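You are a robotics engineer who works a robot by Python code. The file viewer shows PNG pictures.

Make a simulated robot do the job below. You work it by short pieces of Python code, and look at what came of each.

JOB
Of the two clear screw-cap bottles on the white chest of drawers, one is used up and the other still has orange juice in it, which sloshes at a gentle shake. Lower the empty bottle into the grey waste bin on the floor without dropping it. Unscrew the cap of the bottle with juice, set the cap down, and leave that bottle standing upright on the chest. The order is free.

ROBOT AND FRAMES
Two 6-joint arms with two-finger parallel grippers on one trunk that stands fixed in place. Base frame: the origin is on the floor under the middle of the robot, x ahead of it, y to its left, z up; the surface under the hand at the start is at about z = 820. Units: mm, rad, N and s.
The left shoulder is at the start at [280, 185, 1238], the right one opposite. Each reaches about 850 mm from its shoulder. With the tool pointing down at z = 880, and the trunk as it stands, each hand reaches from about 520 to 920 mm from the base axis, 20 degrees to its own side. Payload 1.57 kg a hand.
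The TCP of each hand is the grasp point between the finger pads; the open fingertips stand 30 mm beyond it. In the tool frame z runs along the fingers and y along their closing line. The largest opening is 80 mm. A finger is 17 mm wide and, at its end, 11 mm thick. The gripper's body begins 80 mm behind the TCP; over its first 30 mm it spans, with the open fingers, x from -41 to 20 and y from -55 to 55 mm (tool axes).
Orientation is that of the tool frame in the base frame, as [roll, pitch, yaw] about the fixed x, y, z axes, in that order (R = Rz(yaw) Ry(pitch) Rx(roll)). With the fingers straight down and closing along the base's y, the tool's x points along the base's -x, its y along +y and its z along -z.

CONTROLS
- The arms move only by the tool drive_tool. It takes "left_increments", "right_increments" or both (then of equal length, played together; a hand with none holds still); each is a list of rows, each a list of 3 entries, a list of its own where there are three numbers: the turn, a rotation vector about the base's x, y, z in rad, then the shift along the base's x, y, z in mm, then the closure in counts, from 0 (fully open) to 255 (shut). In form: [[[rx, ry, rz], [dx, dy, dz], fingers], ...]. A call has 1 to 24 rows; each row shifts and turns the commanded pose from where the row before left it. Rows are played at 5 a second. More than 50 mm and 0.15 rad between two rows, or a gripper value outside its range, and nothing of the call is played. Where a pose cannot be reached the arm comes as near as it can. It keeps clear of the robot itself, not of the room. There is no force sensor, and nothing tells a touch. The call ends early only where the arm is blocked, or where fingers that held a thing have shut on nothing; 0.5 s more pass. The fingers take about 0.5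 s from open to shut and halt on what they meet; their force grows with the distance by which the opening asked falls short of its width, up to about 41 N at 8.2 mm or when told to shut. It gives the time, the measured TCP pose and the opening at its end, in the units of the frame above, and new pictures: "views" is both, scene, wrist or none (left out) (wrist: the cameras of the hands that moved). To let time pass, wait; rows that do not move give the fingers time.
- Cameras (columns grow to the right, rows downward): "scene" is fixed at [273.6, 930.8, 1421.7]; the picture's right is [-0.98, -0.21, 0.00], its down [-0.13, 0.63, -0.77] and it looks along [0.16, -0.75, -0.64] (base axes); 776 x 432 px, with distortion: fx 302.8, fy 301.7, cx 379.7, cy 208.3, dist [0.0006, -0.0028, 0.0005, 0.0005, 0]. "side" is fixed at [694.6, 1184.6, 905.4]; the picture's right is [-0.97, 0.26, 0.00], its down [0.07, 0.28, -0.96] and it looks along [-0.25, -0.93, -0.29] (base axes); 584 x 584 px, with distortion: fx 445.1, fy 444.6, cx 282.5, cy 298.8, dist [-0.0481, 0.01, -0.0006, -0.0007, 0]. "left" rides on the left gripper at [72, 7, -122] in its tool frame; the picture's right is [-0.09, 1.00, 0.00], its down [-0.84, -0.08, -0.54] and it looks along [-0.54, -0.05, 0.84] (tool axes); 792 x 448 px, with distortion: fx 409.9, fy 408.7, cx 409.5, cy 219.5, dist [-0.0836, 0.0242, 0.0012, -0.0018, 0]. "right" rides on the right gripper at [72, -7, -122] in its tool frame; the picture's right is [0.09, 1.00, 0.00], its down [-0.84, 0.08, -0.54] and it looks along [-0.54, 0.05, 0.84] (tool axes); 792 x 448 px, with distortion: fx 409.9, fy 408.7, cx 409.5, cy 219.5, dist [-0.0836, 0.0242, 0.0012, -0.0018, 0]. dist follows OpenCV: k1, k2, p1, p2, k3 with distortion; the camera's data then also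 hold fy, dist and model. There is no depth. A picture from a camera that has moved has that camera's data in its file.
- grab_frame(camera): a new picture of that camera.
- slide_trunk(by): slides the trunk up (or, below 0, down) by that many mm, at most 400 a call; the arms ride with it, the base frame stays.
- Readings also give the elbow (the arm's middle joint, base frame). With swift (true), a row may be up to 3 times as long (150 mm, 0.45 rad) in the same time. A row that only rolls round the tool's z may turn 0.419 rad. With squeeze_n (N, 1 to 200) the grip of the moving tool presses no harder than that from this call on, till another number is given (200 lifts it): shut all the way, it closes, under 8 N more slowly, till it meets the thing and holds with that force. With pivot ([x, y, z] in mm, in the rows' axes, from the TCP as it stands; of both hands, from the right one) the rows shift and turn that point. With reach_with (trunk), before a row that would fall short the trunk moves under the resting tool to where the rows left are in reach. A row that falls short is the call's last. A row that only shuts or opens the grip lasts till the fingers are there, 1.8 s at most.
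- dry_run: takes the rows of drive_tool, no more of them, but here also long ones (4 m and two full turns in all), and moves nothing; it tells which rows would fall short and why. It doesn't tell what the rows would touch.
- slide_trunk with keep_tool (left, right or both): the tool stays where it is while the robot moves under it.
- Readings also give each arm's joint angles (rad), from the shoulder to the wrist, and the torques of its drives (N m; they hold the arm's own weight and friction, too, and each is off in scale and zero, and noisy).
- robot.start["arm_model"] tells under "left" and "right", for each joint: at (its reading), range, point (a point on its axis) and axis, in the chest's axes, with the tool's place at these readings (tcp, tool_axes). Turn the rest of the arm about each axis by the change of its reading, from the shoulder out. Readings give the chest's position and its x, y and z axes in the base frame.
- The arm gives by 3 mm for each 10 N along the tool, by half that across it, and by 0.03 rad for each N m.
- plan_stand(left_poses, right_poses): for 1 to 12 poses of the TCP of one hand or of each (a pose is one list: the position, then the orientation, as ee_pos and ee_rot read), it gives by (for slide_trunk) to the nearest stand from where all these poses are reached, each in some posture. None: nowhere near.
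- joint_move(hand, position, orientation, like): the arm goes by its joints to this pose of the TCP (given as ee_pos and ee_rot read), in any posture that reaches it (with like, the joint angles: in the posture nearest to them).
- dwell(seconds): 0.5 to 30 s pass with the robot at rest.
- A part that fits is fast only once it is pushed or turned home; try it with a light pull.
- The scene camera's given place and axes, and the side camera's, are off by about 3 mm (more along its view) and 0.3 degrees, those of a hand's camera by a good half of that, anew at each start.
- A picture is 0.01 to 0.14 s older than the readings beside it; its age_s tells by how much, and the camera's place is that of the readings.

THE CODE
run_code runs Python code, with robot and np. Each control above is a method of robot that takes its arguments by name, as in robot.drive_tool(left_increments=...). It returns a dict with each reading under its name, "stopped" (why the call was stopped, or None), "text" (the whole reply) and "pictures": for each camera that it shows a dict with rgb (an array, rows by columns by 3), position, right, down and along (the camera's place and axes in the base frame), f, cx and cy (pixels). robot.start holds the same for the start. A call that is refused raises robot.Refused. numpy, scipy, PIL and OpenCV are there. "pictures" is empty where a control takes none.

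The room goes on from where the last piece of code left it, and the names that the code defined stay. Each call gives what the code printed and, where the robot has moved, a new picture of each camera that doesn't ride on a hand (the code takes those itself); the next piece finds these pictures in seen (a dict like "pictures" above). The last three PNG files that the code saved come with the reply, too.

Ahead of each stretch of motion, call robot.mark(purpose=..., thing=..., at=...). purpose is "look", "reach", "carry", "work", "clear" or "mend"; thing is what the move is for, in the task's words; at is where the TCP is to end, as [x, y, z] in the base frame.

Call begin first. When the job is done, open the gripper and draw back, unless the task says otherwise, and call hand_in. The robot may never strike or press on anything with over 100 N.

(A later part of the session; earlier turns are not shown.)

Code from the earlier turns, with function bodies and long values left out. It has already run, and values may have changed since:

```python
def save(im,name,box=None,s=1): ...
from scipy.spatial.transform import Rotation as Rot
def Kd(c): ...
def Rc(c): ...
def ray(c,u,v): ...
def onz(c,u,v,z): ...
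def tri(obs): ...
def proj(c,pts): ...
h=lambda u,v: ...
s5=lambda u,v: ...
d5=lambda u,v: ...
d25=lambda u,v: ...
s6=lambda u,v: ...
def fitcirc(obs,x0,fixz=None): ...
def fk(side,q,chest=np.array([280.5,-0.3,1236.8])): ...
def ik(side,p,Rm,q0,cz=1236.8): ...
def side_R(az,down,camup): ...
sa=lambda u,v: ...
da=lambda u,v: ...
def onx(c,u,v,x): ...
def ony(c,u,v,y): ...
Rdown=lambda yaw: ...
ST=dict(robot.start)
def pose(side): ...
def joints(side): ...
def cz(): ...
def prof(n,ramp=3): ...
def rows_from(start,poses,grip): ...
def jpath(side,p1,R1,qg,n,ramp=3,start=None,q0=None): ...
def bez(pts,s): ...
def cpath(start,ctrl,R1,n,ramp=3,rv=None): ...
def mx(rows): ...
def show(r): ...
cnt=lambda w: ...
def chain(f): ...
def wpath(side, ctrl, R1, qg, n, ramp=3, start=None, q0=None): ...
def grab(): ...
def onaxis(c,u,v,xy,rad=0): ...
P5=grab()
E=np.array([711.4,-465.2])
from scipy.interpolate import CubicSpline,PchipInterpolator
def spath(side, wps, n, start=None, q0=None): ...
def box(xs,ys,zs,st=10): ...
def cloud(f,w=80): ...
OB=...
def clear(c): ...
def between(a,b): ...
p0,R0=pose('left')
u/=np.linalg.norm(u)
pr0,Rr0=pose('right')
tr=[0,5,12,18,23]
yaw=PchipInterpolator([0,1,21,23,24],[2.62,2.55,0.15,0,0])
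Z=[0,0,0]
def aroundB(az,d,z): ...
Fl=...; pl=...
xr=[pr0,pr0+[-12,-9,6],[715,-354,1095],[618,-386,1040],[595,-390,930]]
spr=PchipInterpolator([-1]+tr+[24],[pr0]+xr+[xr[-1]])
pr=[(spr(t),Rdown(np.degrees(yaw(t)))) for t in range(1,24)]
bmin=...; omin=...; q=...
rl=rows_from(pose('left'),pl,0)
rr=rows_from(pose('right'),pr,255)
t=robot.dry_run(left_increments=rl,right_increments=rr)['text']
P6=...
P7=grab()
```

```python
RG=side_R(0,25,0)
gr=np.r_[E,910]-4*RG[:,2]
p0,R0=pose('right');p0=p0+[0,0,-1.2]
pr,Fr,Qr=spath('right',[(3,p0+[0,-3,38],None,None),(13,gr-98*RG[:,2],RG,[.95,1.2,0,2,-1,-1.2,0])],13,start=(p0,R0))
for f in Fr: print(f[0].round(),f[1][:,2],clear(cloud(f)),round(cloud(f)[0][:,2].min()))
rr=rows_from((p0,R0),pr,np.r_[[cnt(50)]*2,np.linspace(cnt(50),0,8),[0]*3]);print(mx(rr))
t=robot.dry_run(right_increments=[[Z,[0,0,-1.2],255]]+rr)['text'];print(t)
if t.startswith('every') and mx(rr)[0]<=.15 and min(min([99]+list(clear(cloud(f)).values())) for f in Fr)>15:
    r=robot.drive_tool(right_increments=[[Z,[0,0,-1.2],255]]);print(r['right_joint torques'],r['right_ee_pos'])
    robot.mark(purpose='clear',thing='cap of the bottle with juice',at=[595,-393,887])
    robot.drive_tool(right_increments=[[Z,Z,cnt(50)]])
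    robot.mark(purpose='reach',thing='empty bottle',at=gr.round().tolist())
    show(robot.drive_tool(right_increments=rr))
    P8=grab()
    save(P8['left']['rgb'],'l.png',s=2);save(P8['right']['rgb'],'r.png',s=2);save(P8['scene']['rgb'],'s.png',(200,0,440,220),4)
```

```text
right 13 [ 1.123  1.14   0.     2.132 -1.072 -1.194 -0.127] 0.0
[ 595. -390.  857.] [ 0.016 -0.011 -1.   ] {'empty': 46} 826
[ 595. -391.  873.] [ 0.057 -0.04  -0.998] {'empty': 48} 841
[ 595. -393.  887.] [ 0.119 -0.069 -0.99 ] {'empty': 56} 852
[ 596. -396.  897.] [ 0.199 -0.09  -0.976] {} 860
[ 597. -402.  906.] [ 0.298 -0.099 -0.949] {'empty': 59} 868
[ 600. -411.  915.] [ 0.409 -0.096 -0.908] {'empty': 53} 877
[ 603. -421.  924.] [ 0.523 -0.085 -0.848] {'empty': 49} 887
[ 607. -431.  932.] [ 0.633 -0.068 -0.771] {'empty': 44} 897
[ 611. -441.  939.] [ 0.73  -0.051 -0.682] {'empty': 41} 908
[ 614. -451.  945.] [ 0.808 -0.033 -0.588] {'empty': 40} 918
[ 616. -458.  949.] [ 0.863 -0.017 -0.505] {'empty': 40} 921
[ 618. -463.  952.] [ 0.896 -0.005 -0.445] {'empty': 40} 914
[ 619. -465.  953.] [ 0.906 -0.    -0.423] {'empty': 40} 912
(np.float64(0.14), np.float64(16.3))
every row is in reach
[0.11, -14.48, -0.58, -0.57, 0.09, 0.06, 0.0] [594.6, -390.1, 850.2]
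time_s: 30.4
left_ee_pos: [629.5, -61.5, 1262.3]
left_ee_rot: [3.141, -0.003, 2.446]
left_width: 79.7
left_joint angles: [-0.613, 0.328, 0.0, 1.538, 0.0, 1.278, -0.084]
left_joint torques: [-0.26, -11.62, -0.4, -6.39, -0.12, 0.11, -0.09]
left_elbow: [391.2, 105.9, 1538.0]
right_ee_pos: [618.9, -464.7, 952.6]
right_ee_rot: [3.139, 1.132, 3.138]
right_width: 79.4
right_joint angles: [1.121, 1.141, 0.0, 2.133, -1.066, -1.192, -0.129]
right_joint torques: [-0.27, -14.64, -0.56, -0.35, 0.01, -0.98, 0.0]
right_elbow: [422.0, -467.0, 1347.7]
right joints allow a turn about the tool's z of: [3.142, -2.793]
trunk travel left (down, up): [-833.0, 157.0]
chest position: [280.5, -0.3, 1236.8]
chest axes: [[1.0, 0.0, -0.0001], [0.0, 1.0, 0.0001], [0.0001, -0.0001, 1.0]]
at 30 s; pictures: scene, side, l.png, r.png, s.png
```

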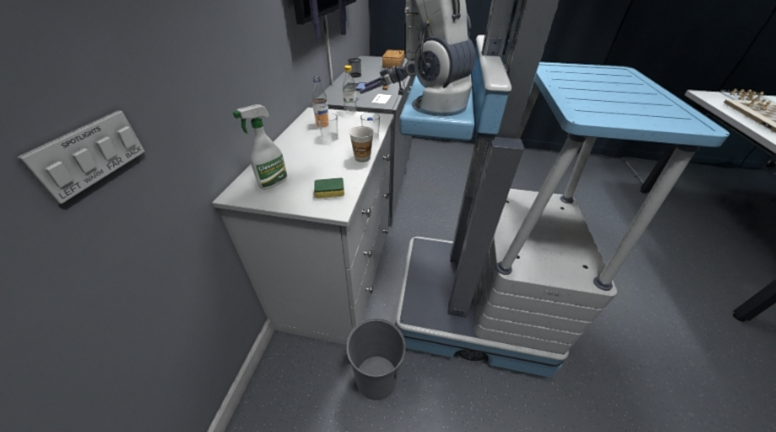

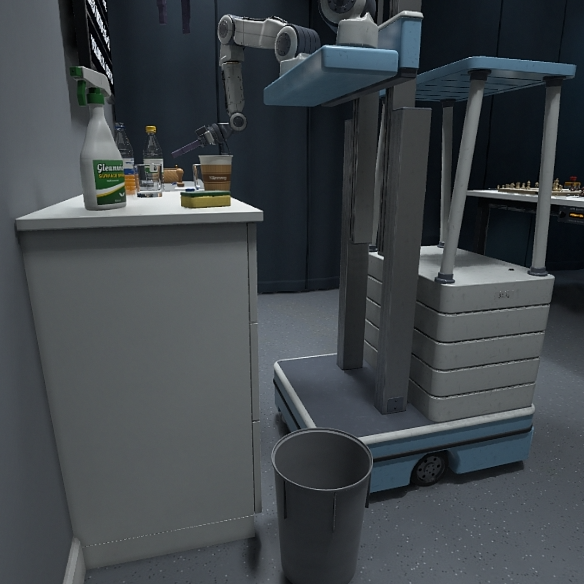

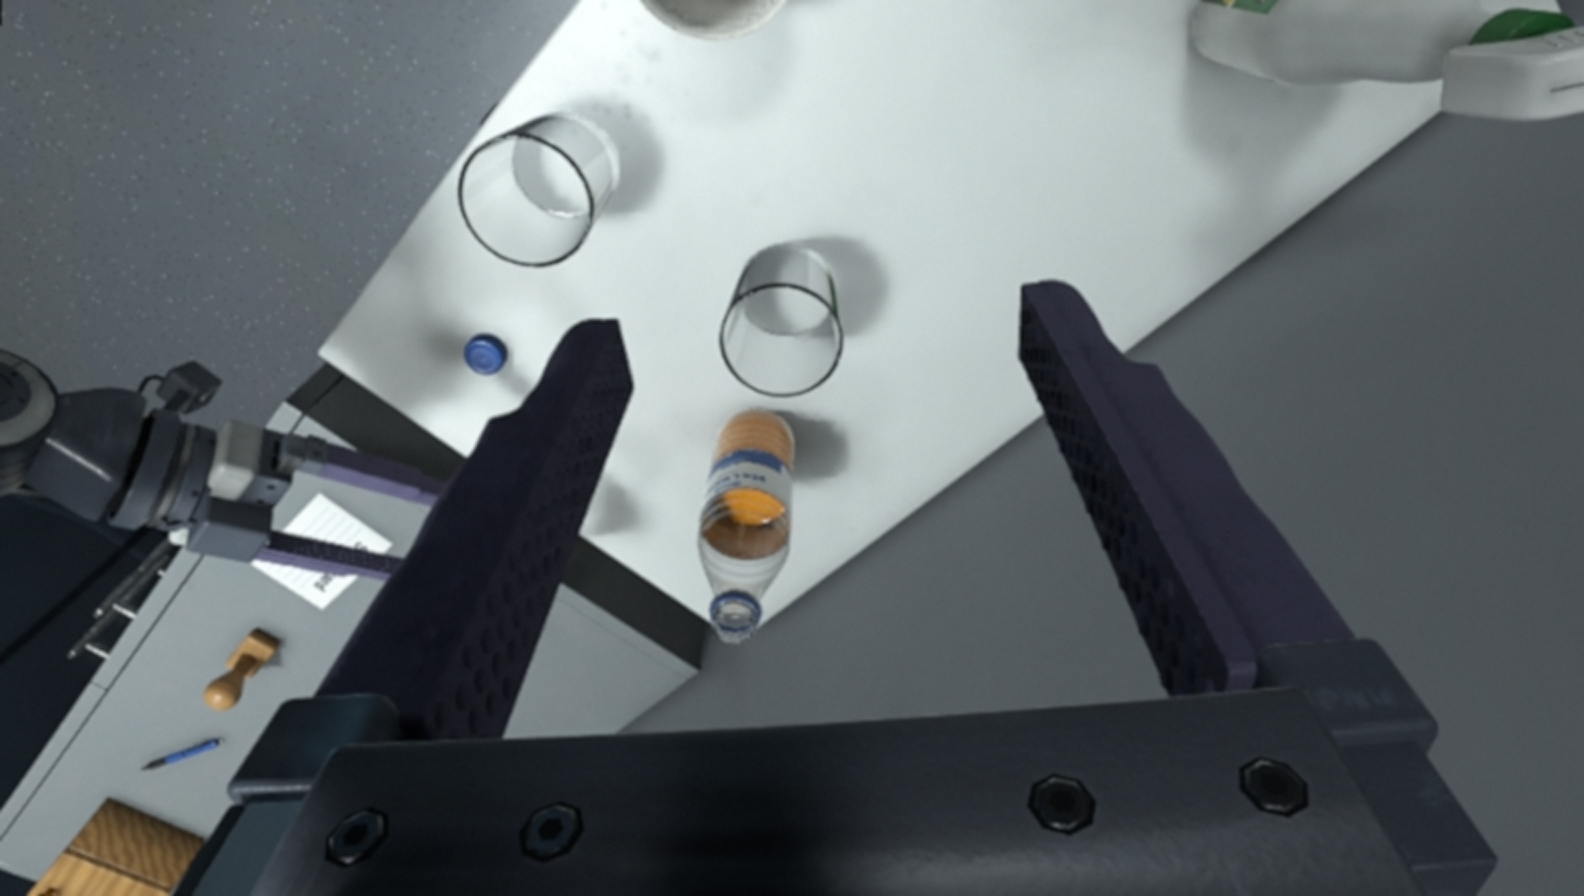

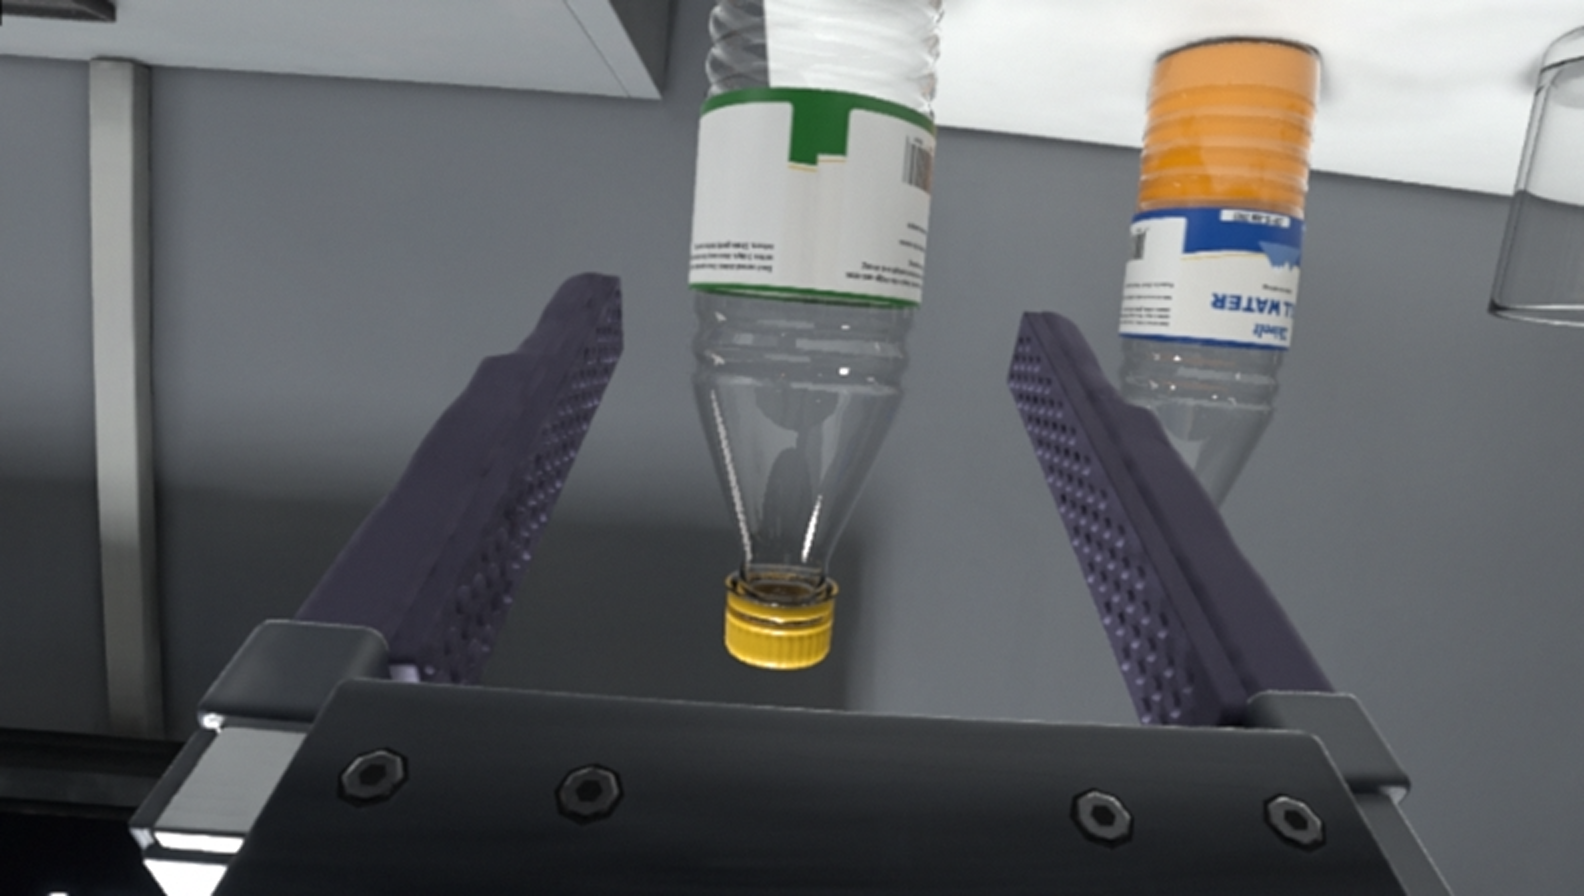

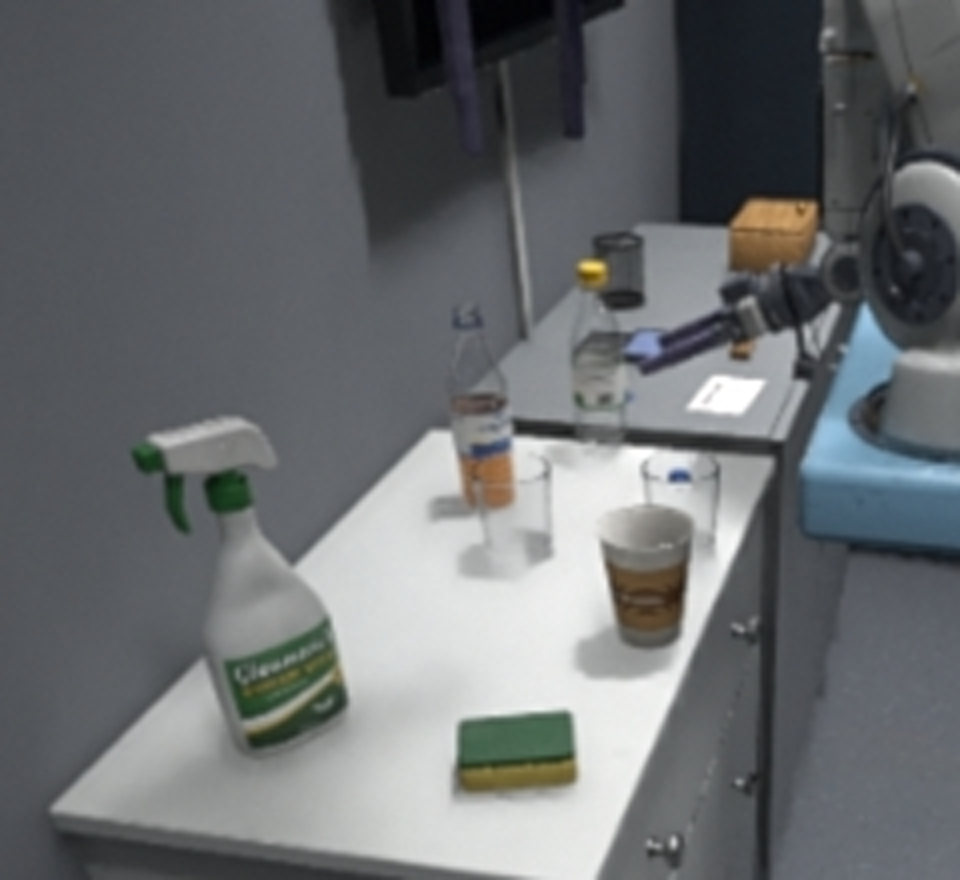

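```python
R8=P8['right']
a,b=onaxis(R8,*h(688,286),E),onaxis(R8,*h(922,306),E);print(a,b)
print('cap',onaxis(R8,*h(725,632),E),onaxis(R8,*h(832,640),E),onaxis(R8,*h(777,669),E,14),onaxis(R8,*h(780,628),E,15.5))
E[1]=np.clip((a[1]+b[1])/2,-468,-462)
gr=np.r_[E,910]-4*RG[:,2]
rr=rows_from(pose('right'),cpath(pose('right'),[gr],RG,8),0)
robot.drive_tool(right_increments=rr)
show(robot.drive_tool(right_increments=[[Z,Z,255]],squeeze_n=14))
P9=grab();save(P9['right']['rgb'],'r.png',s=1.5)
pg,Rg=pose('right')
capT=Rg.T@(np.r_[E,1035.5]-pg);print(capT)
# plan the carry
H=np.array([660,-190.]);RH=Rot.from_euler('z',50,degrees=True).as_matrix()@Rg
ph=np.r_[H,1175]-RH@capT
spr=PchipInterpolator([-1,0,3,8,17,18],[pg,pg,pg+[-2,2,42],[682,-400,1030],ph,ph])
az=PchipInterpolator([0,1,2,15,17,18],[0,0,1,49,50,50])
pr=[(spr(t),Rot.from_euler('z',float(az(t)),degrees=True).as_matrix()@Rg) for t in range(1,18)]
pl=cpath(pose('left'),[[640,-90,1265],[*H,1262]],Rdown(-40),17)
q=joints('right');ql=joints('left')
E_OB=OB.pop('empty',None)
for (p,Rm),(p2,R2_) in zip(pr,pl):
    q,e=ik('right',p,Rm,q);ql,el=ik('left',p2,R2_,ql);cr=cloud(fk('right',q),65)
    c=p+Rm@capT;bc=(np.linspace(c-[0,0,183],c-[0,0,80],8),np.full(8,33.))
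    print(p.round(),q,round(e,1),round(el,1),between(cloud(fk('left',ql)),cr),clear(cr),clear(bc))
```

```text
[ 712.2 -500.3  929.1] [ 710.7 -433.8  929.4]
cap [ 711.8 -483.2 1030.3] [ 711.1 -451.1 1030.4] [ 697.4 -467.1 1034.8] [ 695.9 -467.1 1021.9]
time_s: 34.2
left_ee_pos: [629.5, -61.5, 1262.3]
left_ee_rot: [3.141, -0.003, 2.446]
left_width: 79.7
left_joint angles: [-0.613, 0.328, 0.0, 1.538, 0.0, 1.278, -0.082]
left_joint torques: [-0.27, -11.75, -0.36, -6.44, -0.11, 0.1, -0.08]
left_elbow: [391.2, 105.9, 1538.0]
right_ee_pos: [707.4, -467.5, 912.0]
right_ee_rot: [3.141, 1.131, 3.135]
right_width: 61.9
right_joint angles: [0.897, 1.276, 0.0, 1.868, -0.892, -1.133, 0.0]
right_joint torques: [-0.51, -16.18, -0.48, -0.99, 0.06, -0.91, 0.04]
right_elbow: [484.6, -440.7, 1298.5]
right joints allow a turn about the tool's z of: [2.967, -2.967]
trunk travel left (down, up): [-833.0, 157.0]
chest position: [280.5, -0.3, 1236.8]
chest axes: [[1.0, 0.0, -0.0001], [0.0, 1.0, 0.0001], [0.0001, -0.0001, 1.0]]
[-113.449    0.505  -48.964]
[ 707. -467.  920.] [ 0.899  1.25   0.     1.891 -0.894 -1.131  0.001] 0.0 0.0 241 {} {}
[ 706. -467.  937.] [ 0.906  1.199  0.     1.922 -0.925 -1.119  0.018] 0.0 0.0 241 {} {}
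[ 705. -466.  954.] [ 0.917  1.149  0.     1.942 -0.982 -1.103  0.047] 0.0 0.0 241 {} {}
[ 703. -461.  970.] [ 0.93   1.101  0.     1.961 -1.059 -1.091  0.077] 0.0 0.0 241 {} {}
[ 698. -449.  989.] [ 0.94   1.045  0.     1.994 -1.146 -1.087  0.104] 0.0 0.0 239 {} {}
[ 692. -434. 1007.] [ 0.946  0.99   0.     2.028 -1.238 -1.087  0.13 ] 0.0 0.0 236 {} {}
[ 687. -417. 1022.] [ 0.947  0.945  0.     2.053 -1.333 -1.092  0.155] 0.0 0.0 232 {} {}
[ 682. -400. 1030.] [ 0.942  0.92   0.     2.062 -1.423 -1.101  0.176] 0.0 0.0 227 {} {}
[ 678. -380. 1034.] [ 0.927  0.906  0.     2.069 -1.498 -1.112  0.183] 0.0 0.0 221 {} {}
[ 675. -354. 1038.] [ 0.897  0.89   0.     2.095 -1.548 -1.122  0.174] 0.0 0.0 211 {} {}
[ 671. -325. 1041.] [ 0.855  0.872  0.     2.133 -1.575 -1.127  0.152] 0.0 0.0 183 {} {}
[ 668. -294. 1044.] [ 0.804  0.854  0.     2.178 -1.581 -1.129  0.122] 0.0 0.0 157 {} {}
[ 664. -263. 1047.] [ 0.747  0.838  0.     2.224 -1.568 -1.129  0.089] 0.0 0.0 136 {} {}
[ 662. -236. 1049.] [ 0.689  0.824  0.     2.268 -1.538 -1.129  0.055] 0.0 0.0 122 {} {'g1': 54}
[ 660. -214. 1050.] [ 0.638  0.814  0.     2.308 -1.497 -1.13   0.023] 0.0 0.0 111 {} {'g1': 52}
[ 658. -199. 1051.] [ 0.601  0.807  0.     2.335 -1.462 -1.131 -0.   ] 0.0 0.0 105 {} {'g1': 53}
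[ 658. -193. 1052.] [ 0.587  0.805  0.     2.344 -1.45  -1.132 -0.008] 0.0 0.0 100 {} {'g1': 53}
at 34 s; pictures: scene, side, r.png
```

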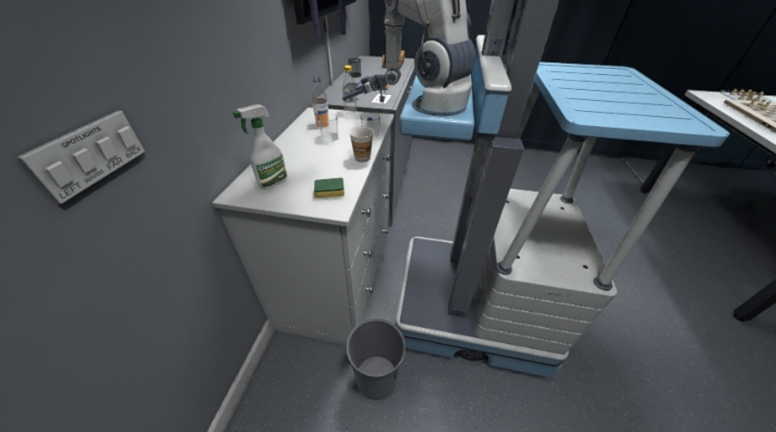

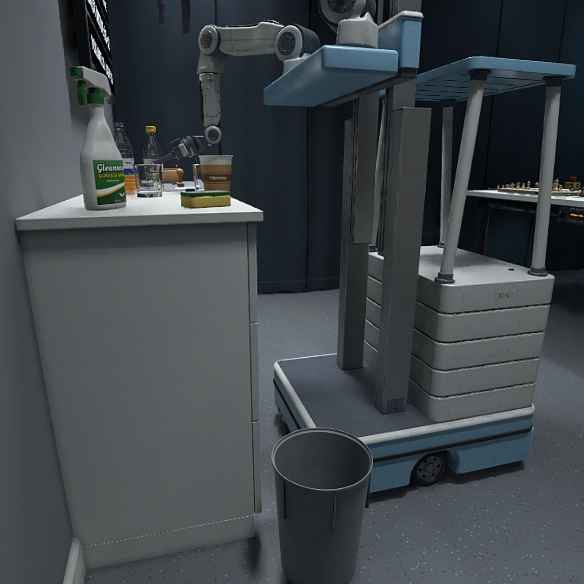

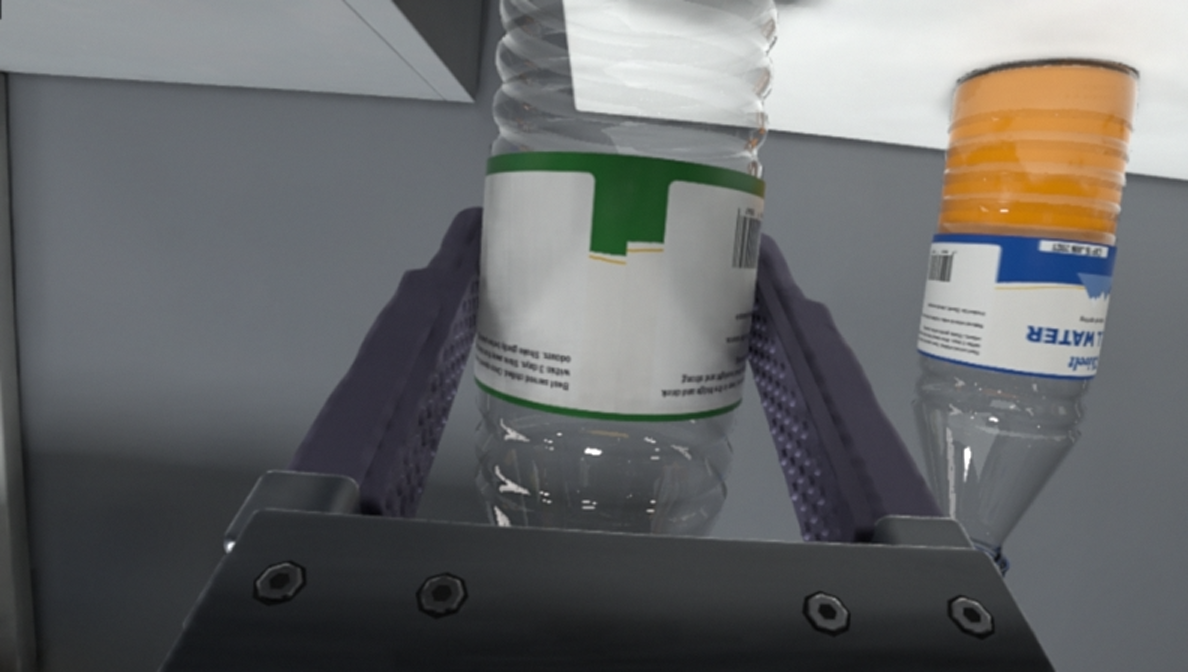

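```python
rl=rows_from(pose('left'),pl,np.linspace(0,cnt(52),17));rr=rows_from(pose('right'),pr,255)
t=robot.dry_run(left_increments=rl,right_increments=rr)['text'];print(t,mx(rr))
if t.startswith('every'):
    robot.mark(purpose='carry',thing='empty bottle (to the left hand)',at=ph.round().tolist())
    show(robot.drive_tool(left_increments=rl,right_increments=rr))
    P10=grab()
    p,Rm=pose('right');c=p+Rm@capT;print('cap predicted',c,(proj(P10['left'],c)+.5)*2,(proj(P10['side'],c)-[100,30]+.5)*5)
    save(P10['left']['rgb'],'l.png',s=2);save(P10['right']['rgb'],'r.png',s=1.5);save(P10['side']['rgb'],'d.png',(100,30,280,210),5)
```

```text
every row is in reach (np.float64(0.087), np.float64(31.3))
time_s: 38.2
left_ee_pos: [661.1, -190.3, 1263.1]
left_ee_rot: [-3.14, -0.003, 2.446]
left_width: 51.6
left_joint angles: [-0.777, 0.714, 0.0, 0.894, 0.002, 1.534, 0.082]
left_joint torques: [-0.39, -15.96, -0.27, -6.74, -0.07, 0.19, -0.08]
left_elbow: [450.4, 13.5, 1465.4]
right_ee_pos: [657.7, -194.3, 1051.7]
right_ee_rot: [-3.132, 1.134, -2.259]
right_width: 61.9
right_joint angles: [0.588, 0.813, 0.0, 2.334, -1.457, -1.133, -0.01]
right_joint torques: [-0.52, -13.01, -0.47, -0.62, -0.06, -1.03, 0.06]
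right_elbow: [500.1, -330.4, 1437.3]
left joints allow a turn about the tool's z of: [2.967, -2.793]
right joints allow a turn about the tool's z of: [2.967, -2.967]
trunk travel left (down, up): [-833.0, 157.0]
chest position: [280.5, -0.3, 1236.8]
chest axes: [[1.0, 0.0, -0.0001], [0.0, 1.0, 0.0001], [0.0001, -0.0001, 1.0]]
cap predicted [ 659.254 -190.875 1175.208] [[818.812 235.707]] [[331.    172.766]]
at 38 s; pictures: scene, side, l.png, r.png, d.png
```

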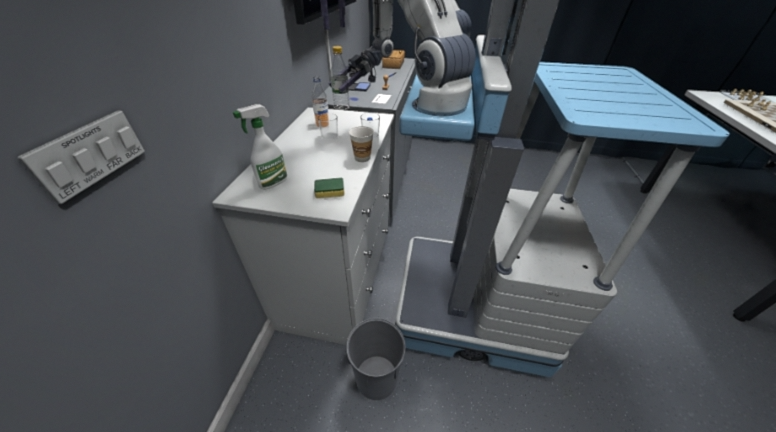

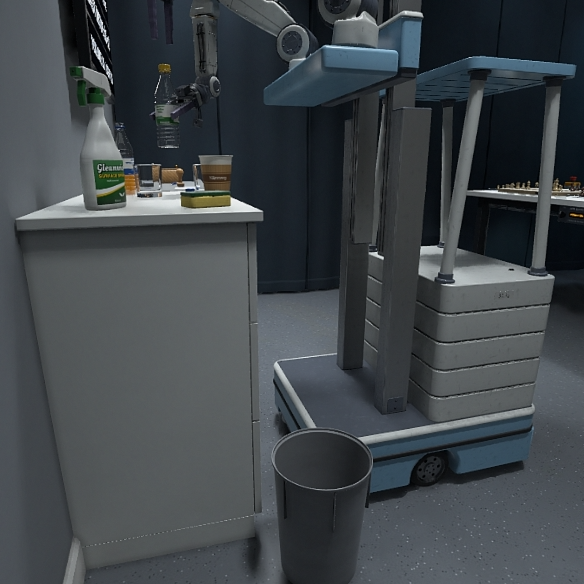

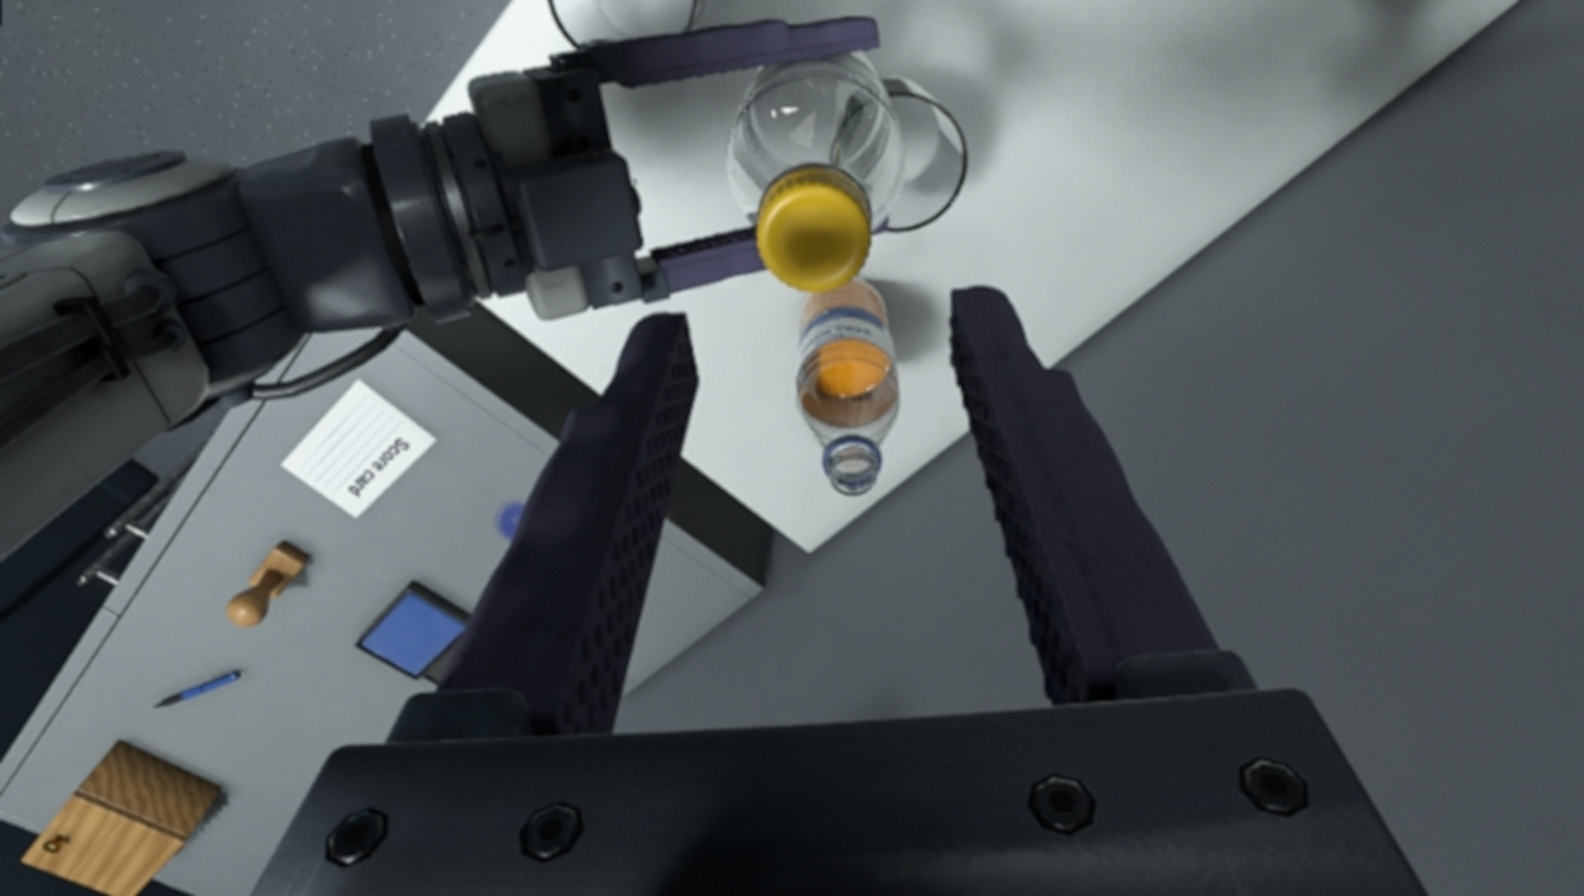

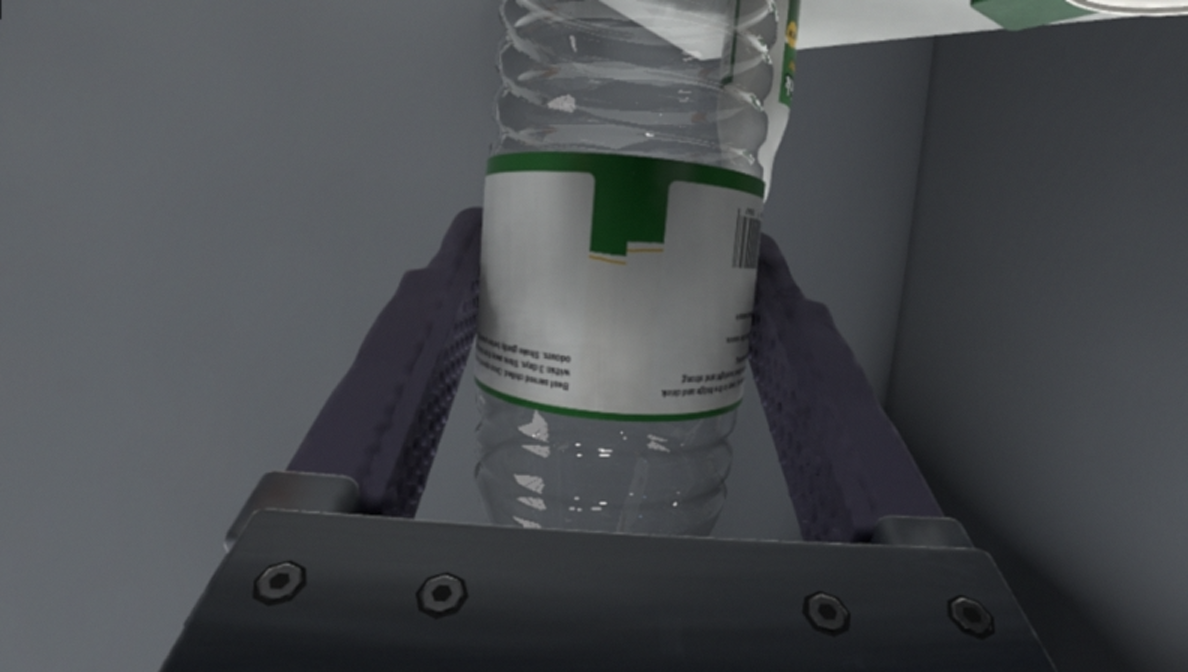

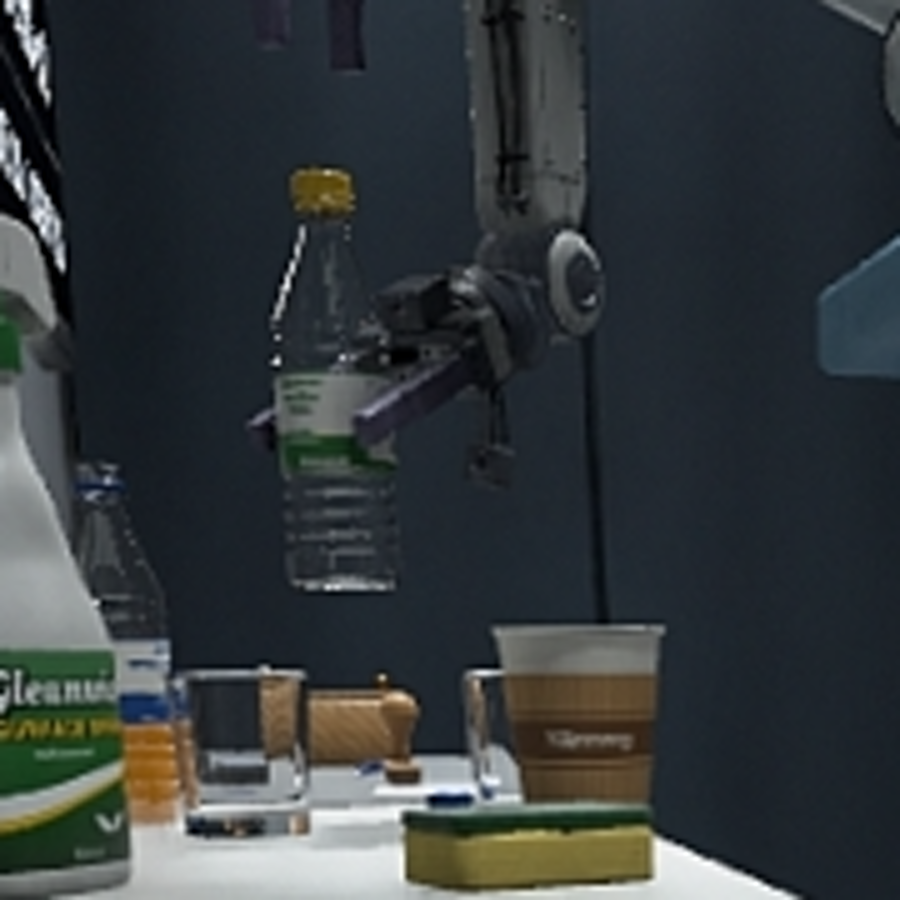

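```python
c=onz(P10['left'],*h(815,238),1175);print(c)
gl=c+[0,0,14]
robot.mark(purpose='reach',thing='empty bottle (take it over by its cap)',at=gl.round().tolist())
robot.drive_tool(left_increments=rows_from(pose('left'),cpath(pose('left'),[gl],pose('left')[1],6,2),cnt(52)))
show(robot.drive_tool(left_increments=[[Z,Z,255]],squeeze_n=30))
P11=grab();save(P11['left']['rgb'],'l.png',s=1.5);save(P11['side']['rgb'],'d.png',(100,30,280,210),5)
# plan the way to above the bin
p0,R0=pose('left');BIN=np.array([401.5,396])
spl=CubicSpline([0,4,10,16,22],[p0,p0+[40,48,12],[655,95,1222],[555,320,1222],[422,432,1222]],bc_type='clamped')
yw=PchipInterpolator([-1,0,4,22,23],[0,0,8,100,100])
pl=[(spl(t),Rot.from_euler('z',float(yw(t)),degrees=True).as_matrix()@R0) for t in range(1,23)]
cr=cloud(fk('right',joints('right')),80);q=joints('left')
for p,Rm in pl:
    q,e=ik('left',p,Rm,q);c=p-[0,0,14];bc=(np.linspace(c-[0,0,195],c-[0,0,80],12),np.full(12,33.))
    print(p.round(),q,round(e,1),between(bc,cr),clear(bc),clear(cloud(fk('left',q),31)))
rl=rows_from((p0,R0),pl,255);print(mx(rl),robot.dry_run(left_increments=rl)['text'])
```

```text
[ 659.225 -192.092 1175.   ]
time_s: 41.1
left_ee_pos: [658.9, -190.9, 1189.2]
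left_ee_rot: [-3.14, -0.003, 2.446]
left_width: 30.5
left_joint angles: [-0.78, 0.726, 0.0, 1.127, 0.002, 1.29, 0.084]
left_joint torques: [-0.25, -15.92, -0.28, -6.48, -0.11, 0.06, -0.08]
left_elbow: [455.2, 14.6, 1457.6]
right_ee_pos: [657.8, -194.5, 1051.5]
right_ee_rot: [-3.134, 1.132, -2.26]
right_width: 61.9
right_joint angles: [0.588, 0.815, 0.0, 2.334, -1.459, -1.133, -0.009]
right_joint torques: [-0.59, -13.25, -0.61, -0.31, -0.03, -1.08, 0.01]
right_elbow: [500.1, -330.4, 1437.3]
left joints allow a turn about the tool's z of: [2.967, -2.793]
trunk travel left (down, up): [-833.0, 157.0]
chest position: [280.5, -0.3, 1236.8]
chest axes: [[1.0, 0.0, -0.0001], [0.0, 1.0, 0.0001], [0.0001, -0.0001, 1.0]]
[ 664. -188. 1190.] [-0.771  0.728  0.     1.112  0.002  1.304  0.088] 0.0 6 {'g1': 42} {}
[ 675. -180. 1193.] [-0.745  0.737  0.     1.087  0.002  1.321  0.095] 0.0 2 {'g1': 42} {}
[ 689. -165. 1197.] [-0.707  0.735  0.     1.077  0.002  1.332  0.103] 0.0 3 {'g1': 45} {}
[ 699. -143. 1201.] [-0.663  0.709  0.     1.109  0.002  1.326  0.107] 0.0 18 {'g1': 51} {}
[ 703. -113. 1206.] [-0.614  0.652  0.     1.198  0.002  1.295  0.113] 0.0 30 {} {}
[ 700.  -78. 1210.] [-0.558  0.573  0.     1.322  0.002  1.25   0.129] 0.0 52 {} {}
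[ 692.  -37. 1214.] [-0.493  0.484  0.     1.458  0.002  1.202  0.151] 0.0 80 {} {}
[ 681.    6. 1217.] [-0.418  0.393  0.     1.592  0.002  1.16   0.175] 0.0 115 {} {}
[ 669.   51. 1220.] [-0.331  0.307  0.     1.712  0.002  1.125  0.197] 0.0 156 {} {}
[ 655.   95. 1222.] [-0.234  0.233  0.     1.812  0.003  1.099  0.215] 0.0 198 {'spray': 50} {}
[ 642.  138. 1223.] [-0.128  0.173  0.     1.89   0.003  1.081  0.231] 0.0 240 {'spray': 51} {}
[ 629.  178. 1224.] [-0.017  0.127  0.     1.949  0.003  1.069  0.243] 0.0 281 {} {}
[ 614.  217. 1223.] [0.097 0.09  0.    1.995 0.003 1.059 0.251] 0.0 320 {} {}
[ 598.  253. 1223.] [0.214 0.06  0.    2.033 0.003 1.051 0.255] 0.0 358 {} {}
[ 578.  288. 1222.] [0.335 0.034 0.    2.067 0.003 1.044 0.251] 0.0 394 {} {}
[ 555.  320. 1222.] [0.46  0.008 0.    2.099 0.003 1.038 0.234] 0.0 430 {} {}
[ 527.  350. 1222.] [ 0.592 -0.018  0.     2.129  0.002  1.033  0.2  ] 0.0 465 {} {}
[ 498.  377. 1222.] [ 0.726 -0.039  0.     2.152  0.002  1.031  0.152] 0.0 498 {} {}
[ 469.  399. 1222.] [ 0.851 -0.051  0.     2.165  0.002  1.031  0.098] 0.0 528 {} {}
[ 445.  417. 1222.] [ 0.955 -0.055  0.     2.168  0.002  1.031  0.047] 0.0 545 {} {}
[ 428.  428. 1222.] [ 1.026 -0.054  0.     2.168  0.002  1.031  0.011] 0.0 552 {} {}
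[ 422.  432. 1222.] [ 1.052 -0.054  0.     2.167  0.002  1.032 -0.003] 0.0 554 {} {}
(np.float64(0.123), np.float64(46.6)) every row is in reach
at 41 s; pictures: scene, side, l.png, d.png
```

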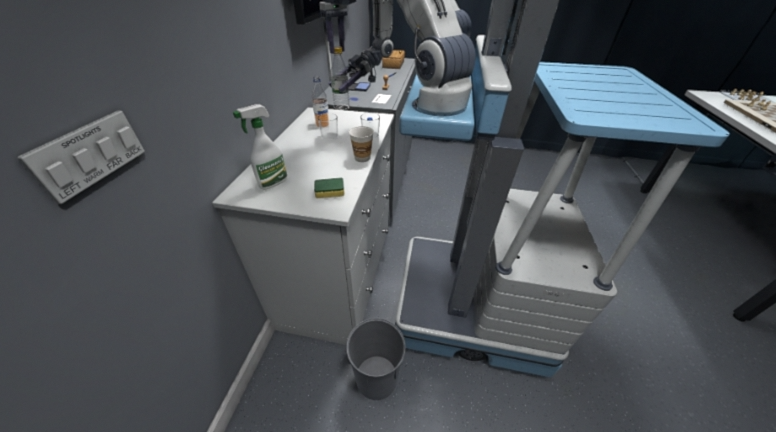

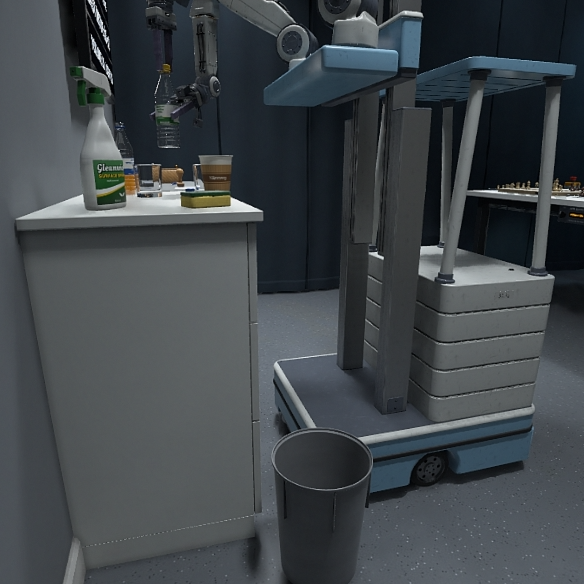

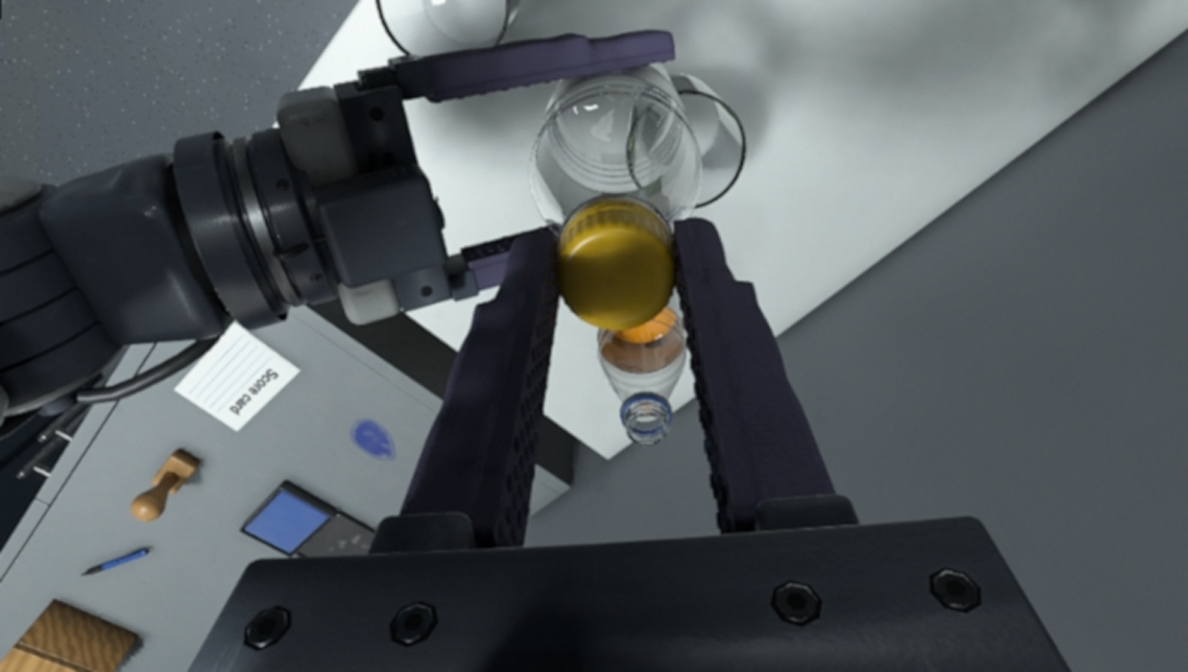

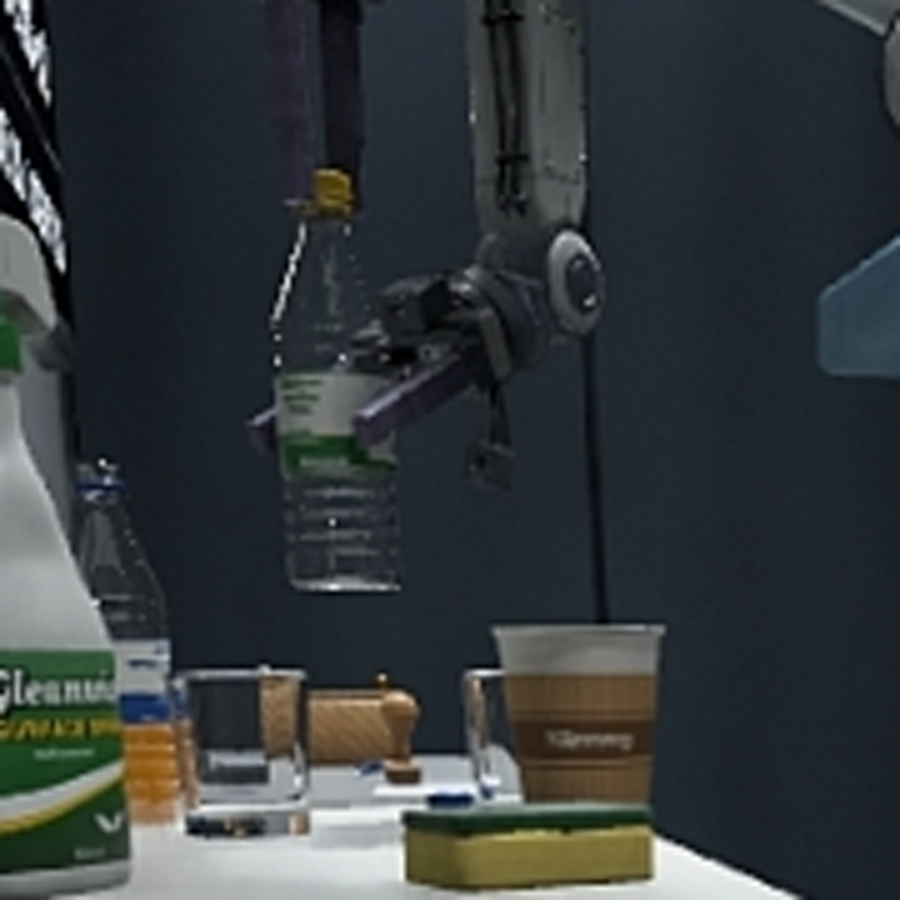

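```python
u=np.array([np.cos(np.radians(50)),np.sin(np.radians(50)),0])
spl=CubicSpline([0,4,10,16,22],[p0,p0+[38,49,12],[642,95,1222],[550,318,1222],[422,432,1200]],bc_type='clamped')
pl=[(spl(t),Rot.from_euler('z',float(yw(t)),degrees=True).as_matrix()@R0) for t in range(1,23)]
for i in range(3):
    d=pl[i][0]-p0;pl[i]=(p0+u*(d@u)+[0,0,d[2]],pl[i][1])
rl=rows_from((p0,R0),pl,255);t=robot.dry_run(left_increments=rl)['text'];print(mx(rl),t)
if t.startswith('every') and mx(rl)[1]<50:
    robot.mark(purpose='clear',thing='empty bottle (right hand lets go)',at=ST['right_ee_pos'] if isinstance(ST['right_ee_pos'],list) else list(ST['right_ee_pos']))
    robot.drive_tool(right_increments=[[Z,Z,0]])
    robot.mark(purpose='carry',thing='empty bottle (into the grey waste bin)',at=[401,396,234])
    show(robot.drive_tool(left_increments=rl))
    P12=grab();save(P12['left']['rgb'],'l.png',s=2)
    q=joints('right');p,Rm=pose('right')
    for c in range(1237,830,-50):
        q,e=ik('right',p,Rm,q,c);print(c,q,round(e,1),clear(cloud(fk('right',q,np.array([280.5,0,c])))))
```

```text
(np.float64(0.123), np.float64(46.7)) every row is in reach
time_s: 46.7
left_ee_pos: [423.5, 430.6, 1200.3]
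left_ee_rot: [-3.139, 0.002, -2.092]
left_width: 30.5
left_joint angles: [1.051, -0.026, 0.0, 2.229, 0.005, 0.935, -0.005]
left_joint torques: [0.01, -6.38, -0.28, -5.74, -0.2, 0.07, -0.07]
left_elbow: [291.0, 208.2, 1567.3]
right_ee_pos: [658.5, -193.4, 1051.8]
right_ee_rot: [-3.135, 1.133, -2.262]
right_width: 79.6
right_joint angles: [0.588, 0.812, 0.0, 2.334, -1.461, -1.133, -0.005]
right_joint torques: [-0.62, -13.23, -0.53, -0.34, 0.07, -0.93, 0.02]
right_elbow: [500.9, -331.9, 1436.9]
left joints allow a turn about the tool's z of: [2.967, -2.967]
trunk travel left (down, up): [-833.0, 157.0]
chest position: [280.5, -0.2, 1236.8]
chest axes: [[1.0, 0.0, -0.0001], [0.0, 1.0, 0.0], [0.0001, 0.0, 1.0]]
1237 [ 0.587  0.807  0.     2.337 -1.458 -1.133 -0.006] 0.0 {}
1187 [ 0.587  0.632  0.     2.376 -1.522 -1.122  0.144] 0.0 {}
1137 [ 0.587  0.461  0.     2.386 -1.6   -1.121  0.324] 0.0 {}
1087 [ 0.587  0.303  0.     2.364 -1.686 -1.134  0.522] 0.0 {}
1037 [ 0.587  0.167  0.     2.313 -1.769 -1.163  0.725] 0.0 {}
987 [ 0.587  0.058  0.     2.235 -1.843 -1.207  0.921] 0.0 {}
937 [ 0.587 -0.022  0.     2.132 -1.904 -1.262  1.106] 0.0 {}
887 [ 0.587 -0.073  0.     2.006 -1.952 -1.323  1.278] 0.0 {}
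837 [ 0.587 -0.096  0.     1.858 -1.986 -1.39   1.44 ] 0.0 {}
at 47 s; pictures: scene, side, l.png
```

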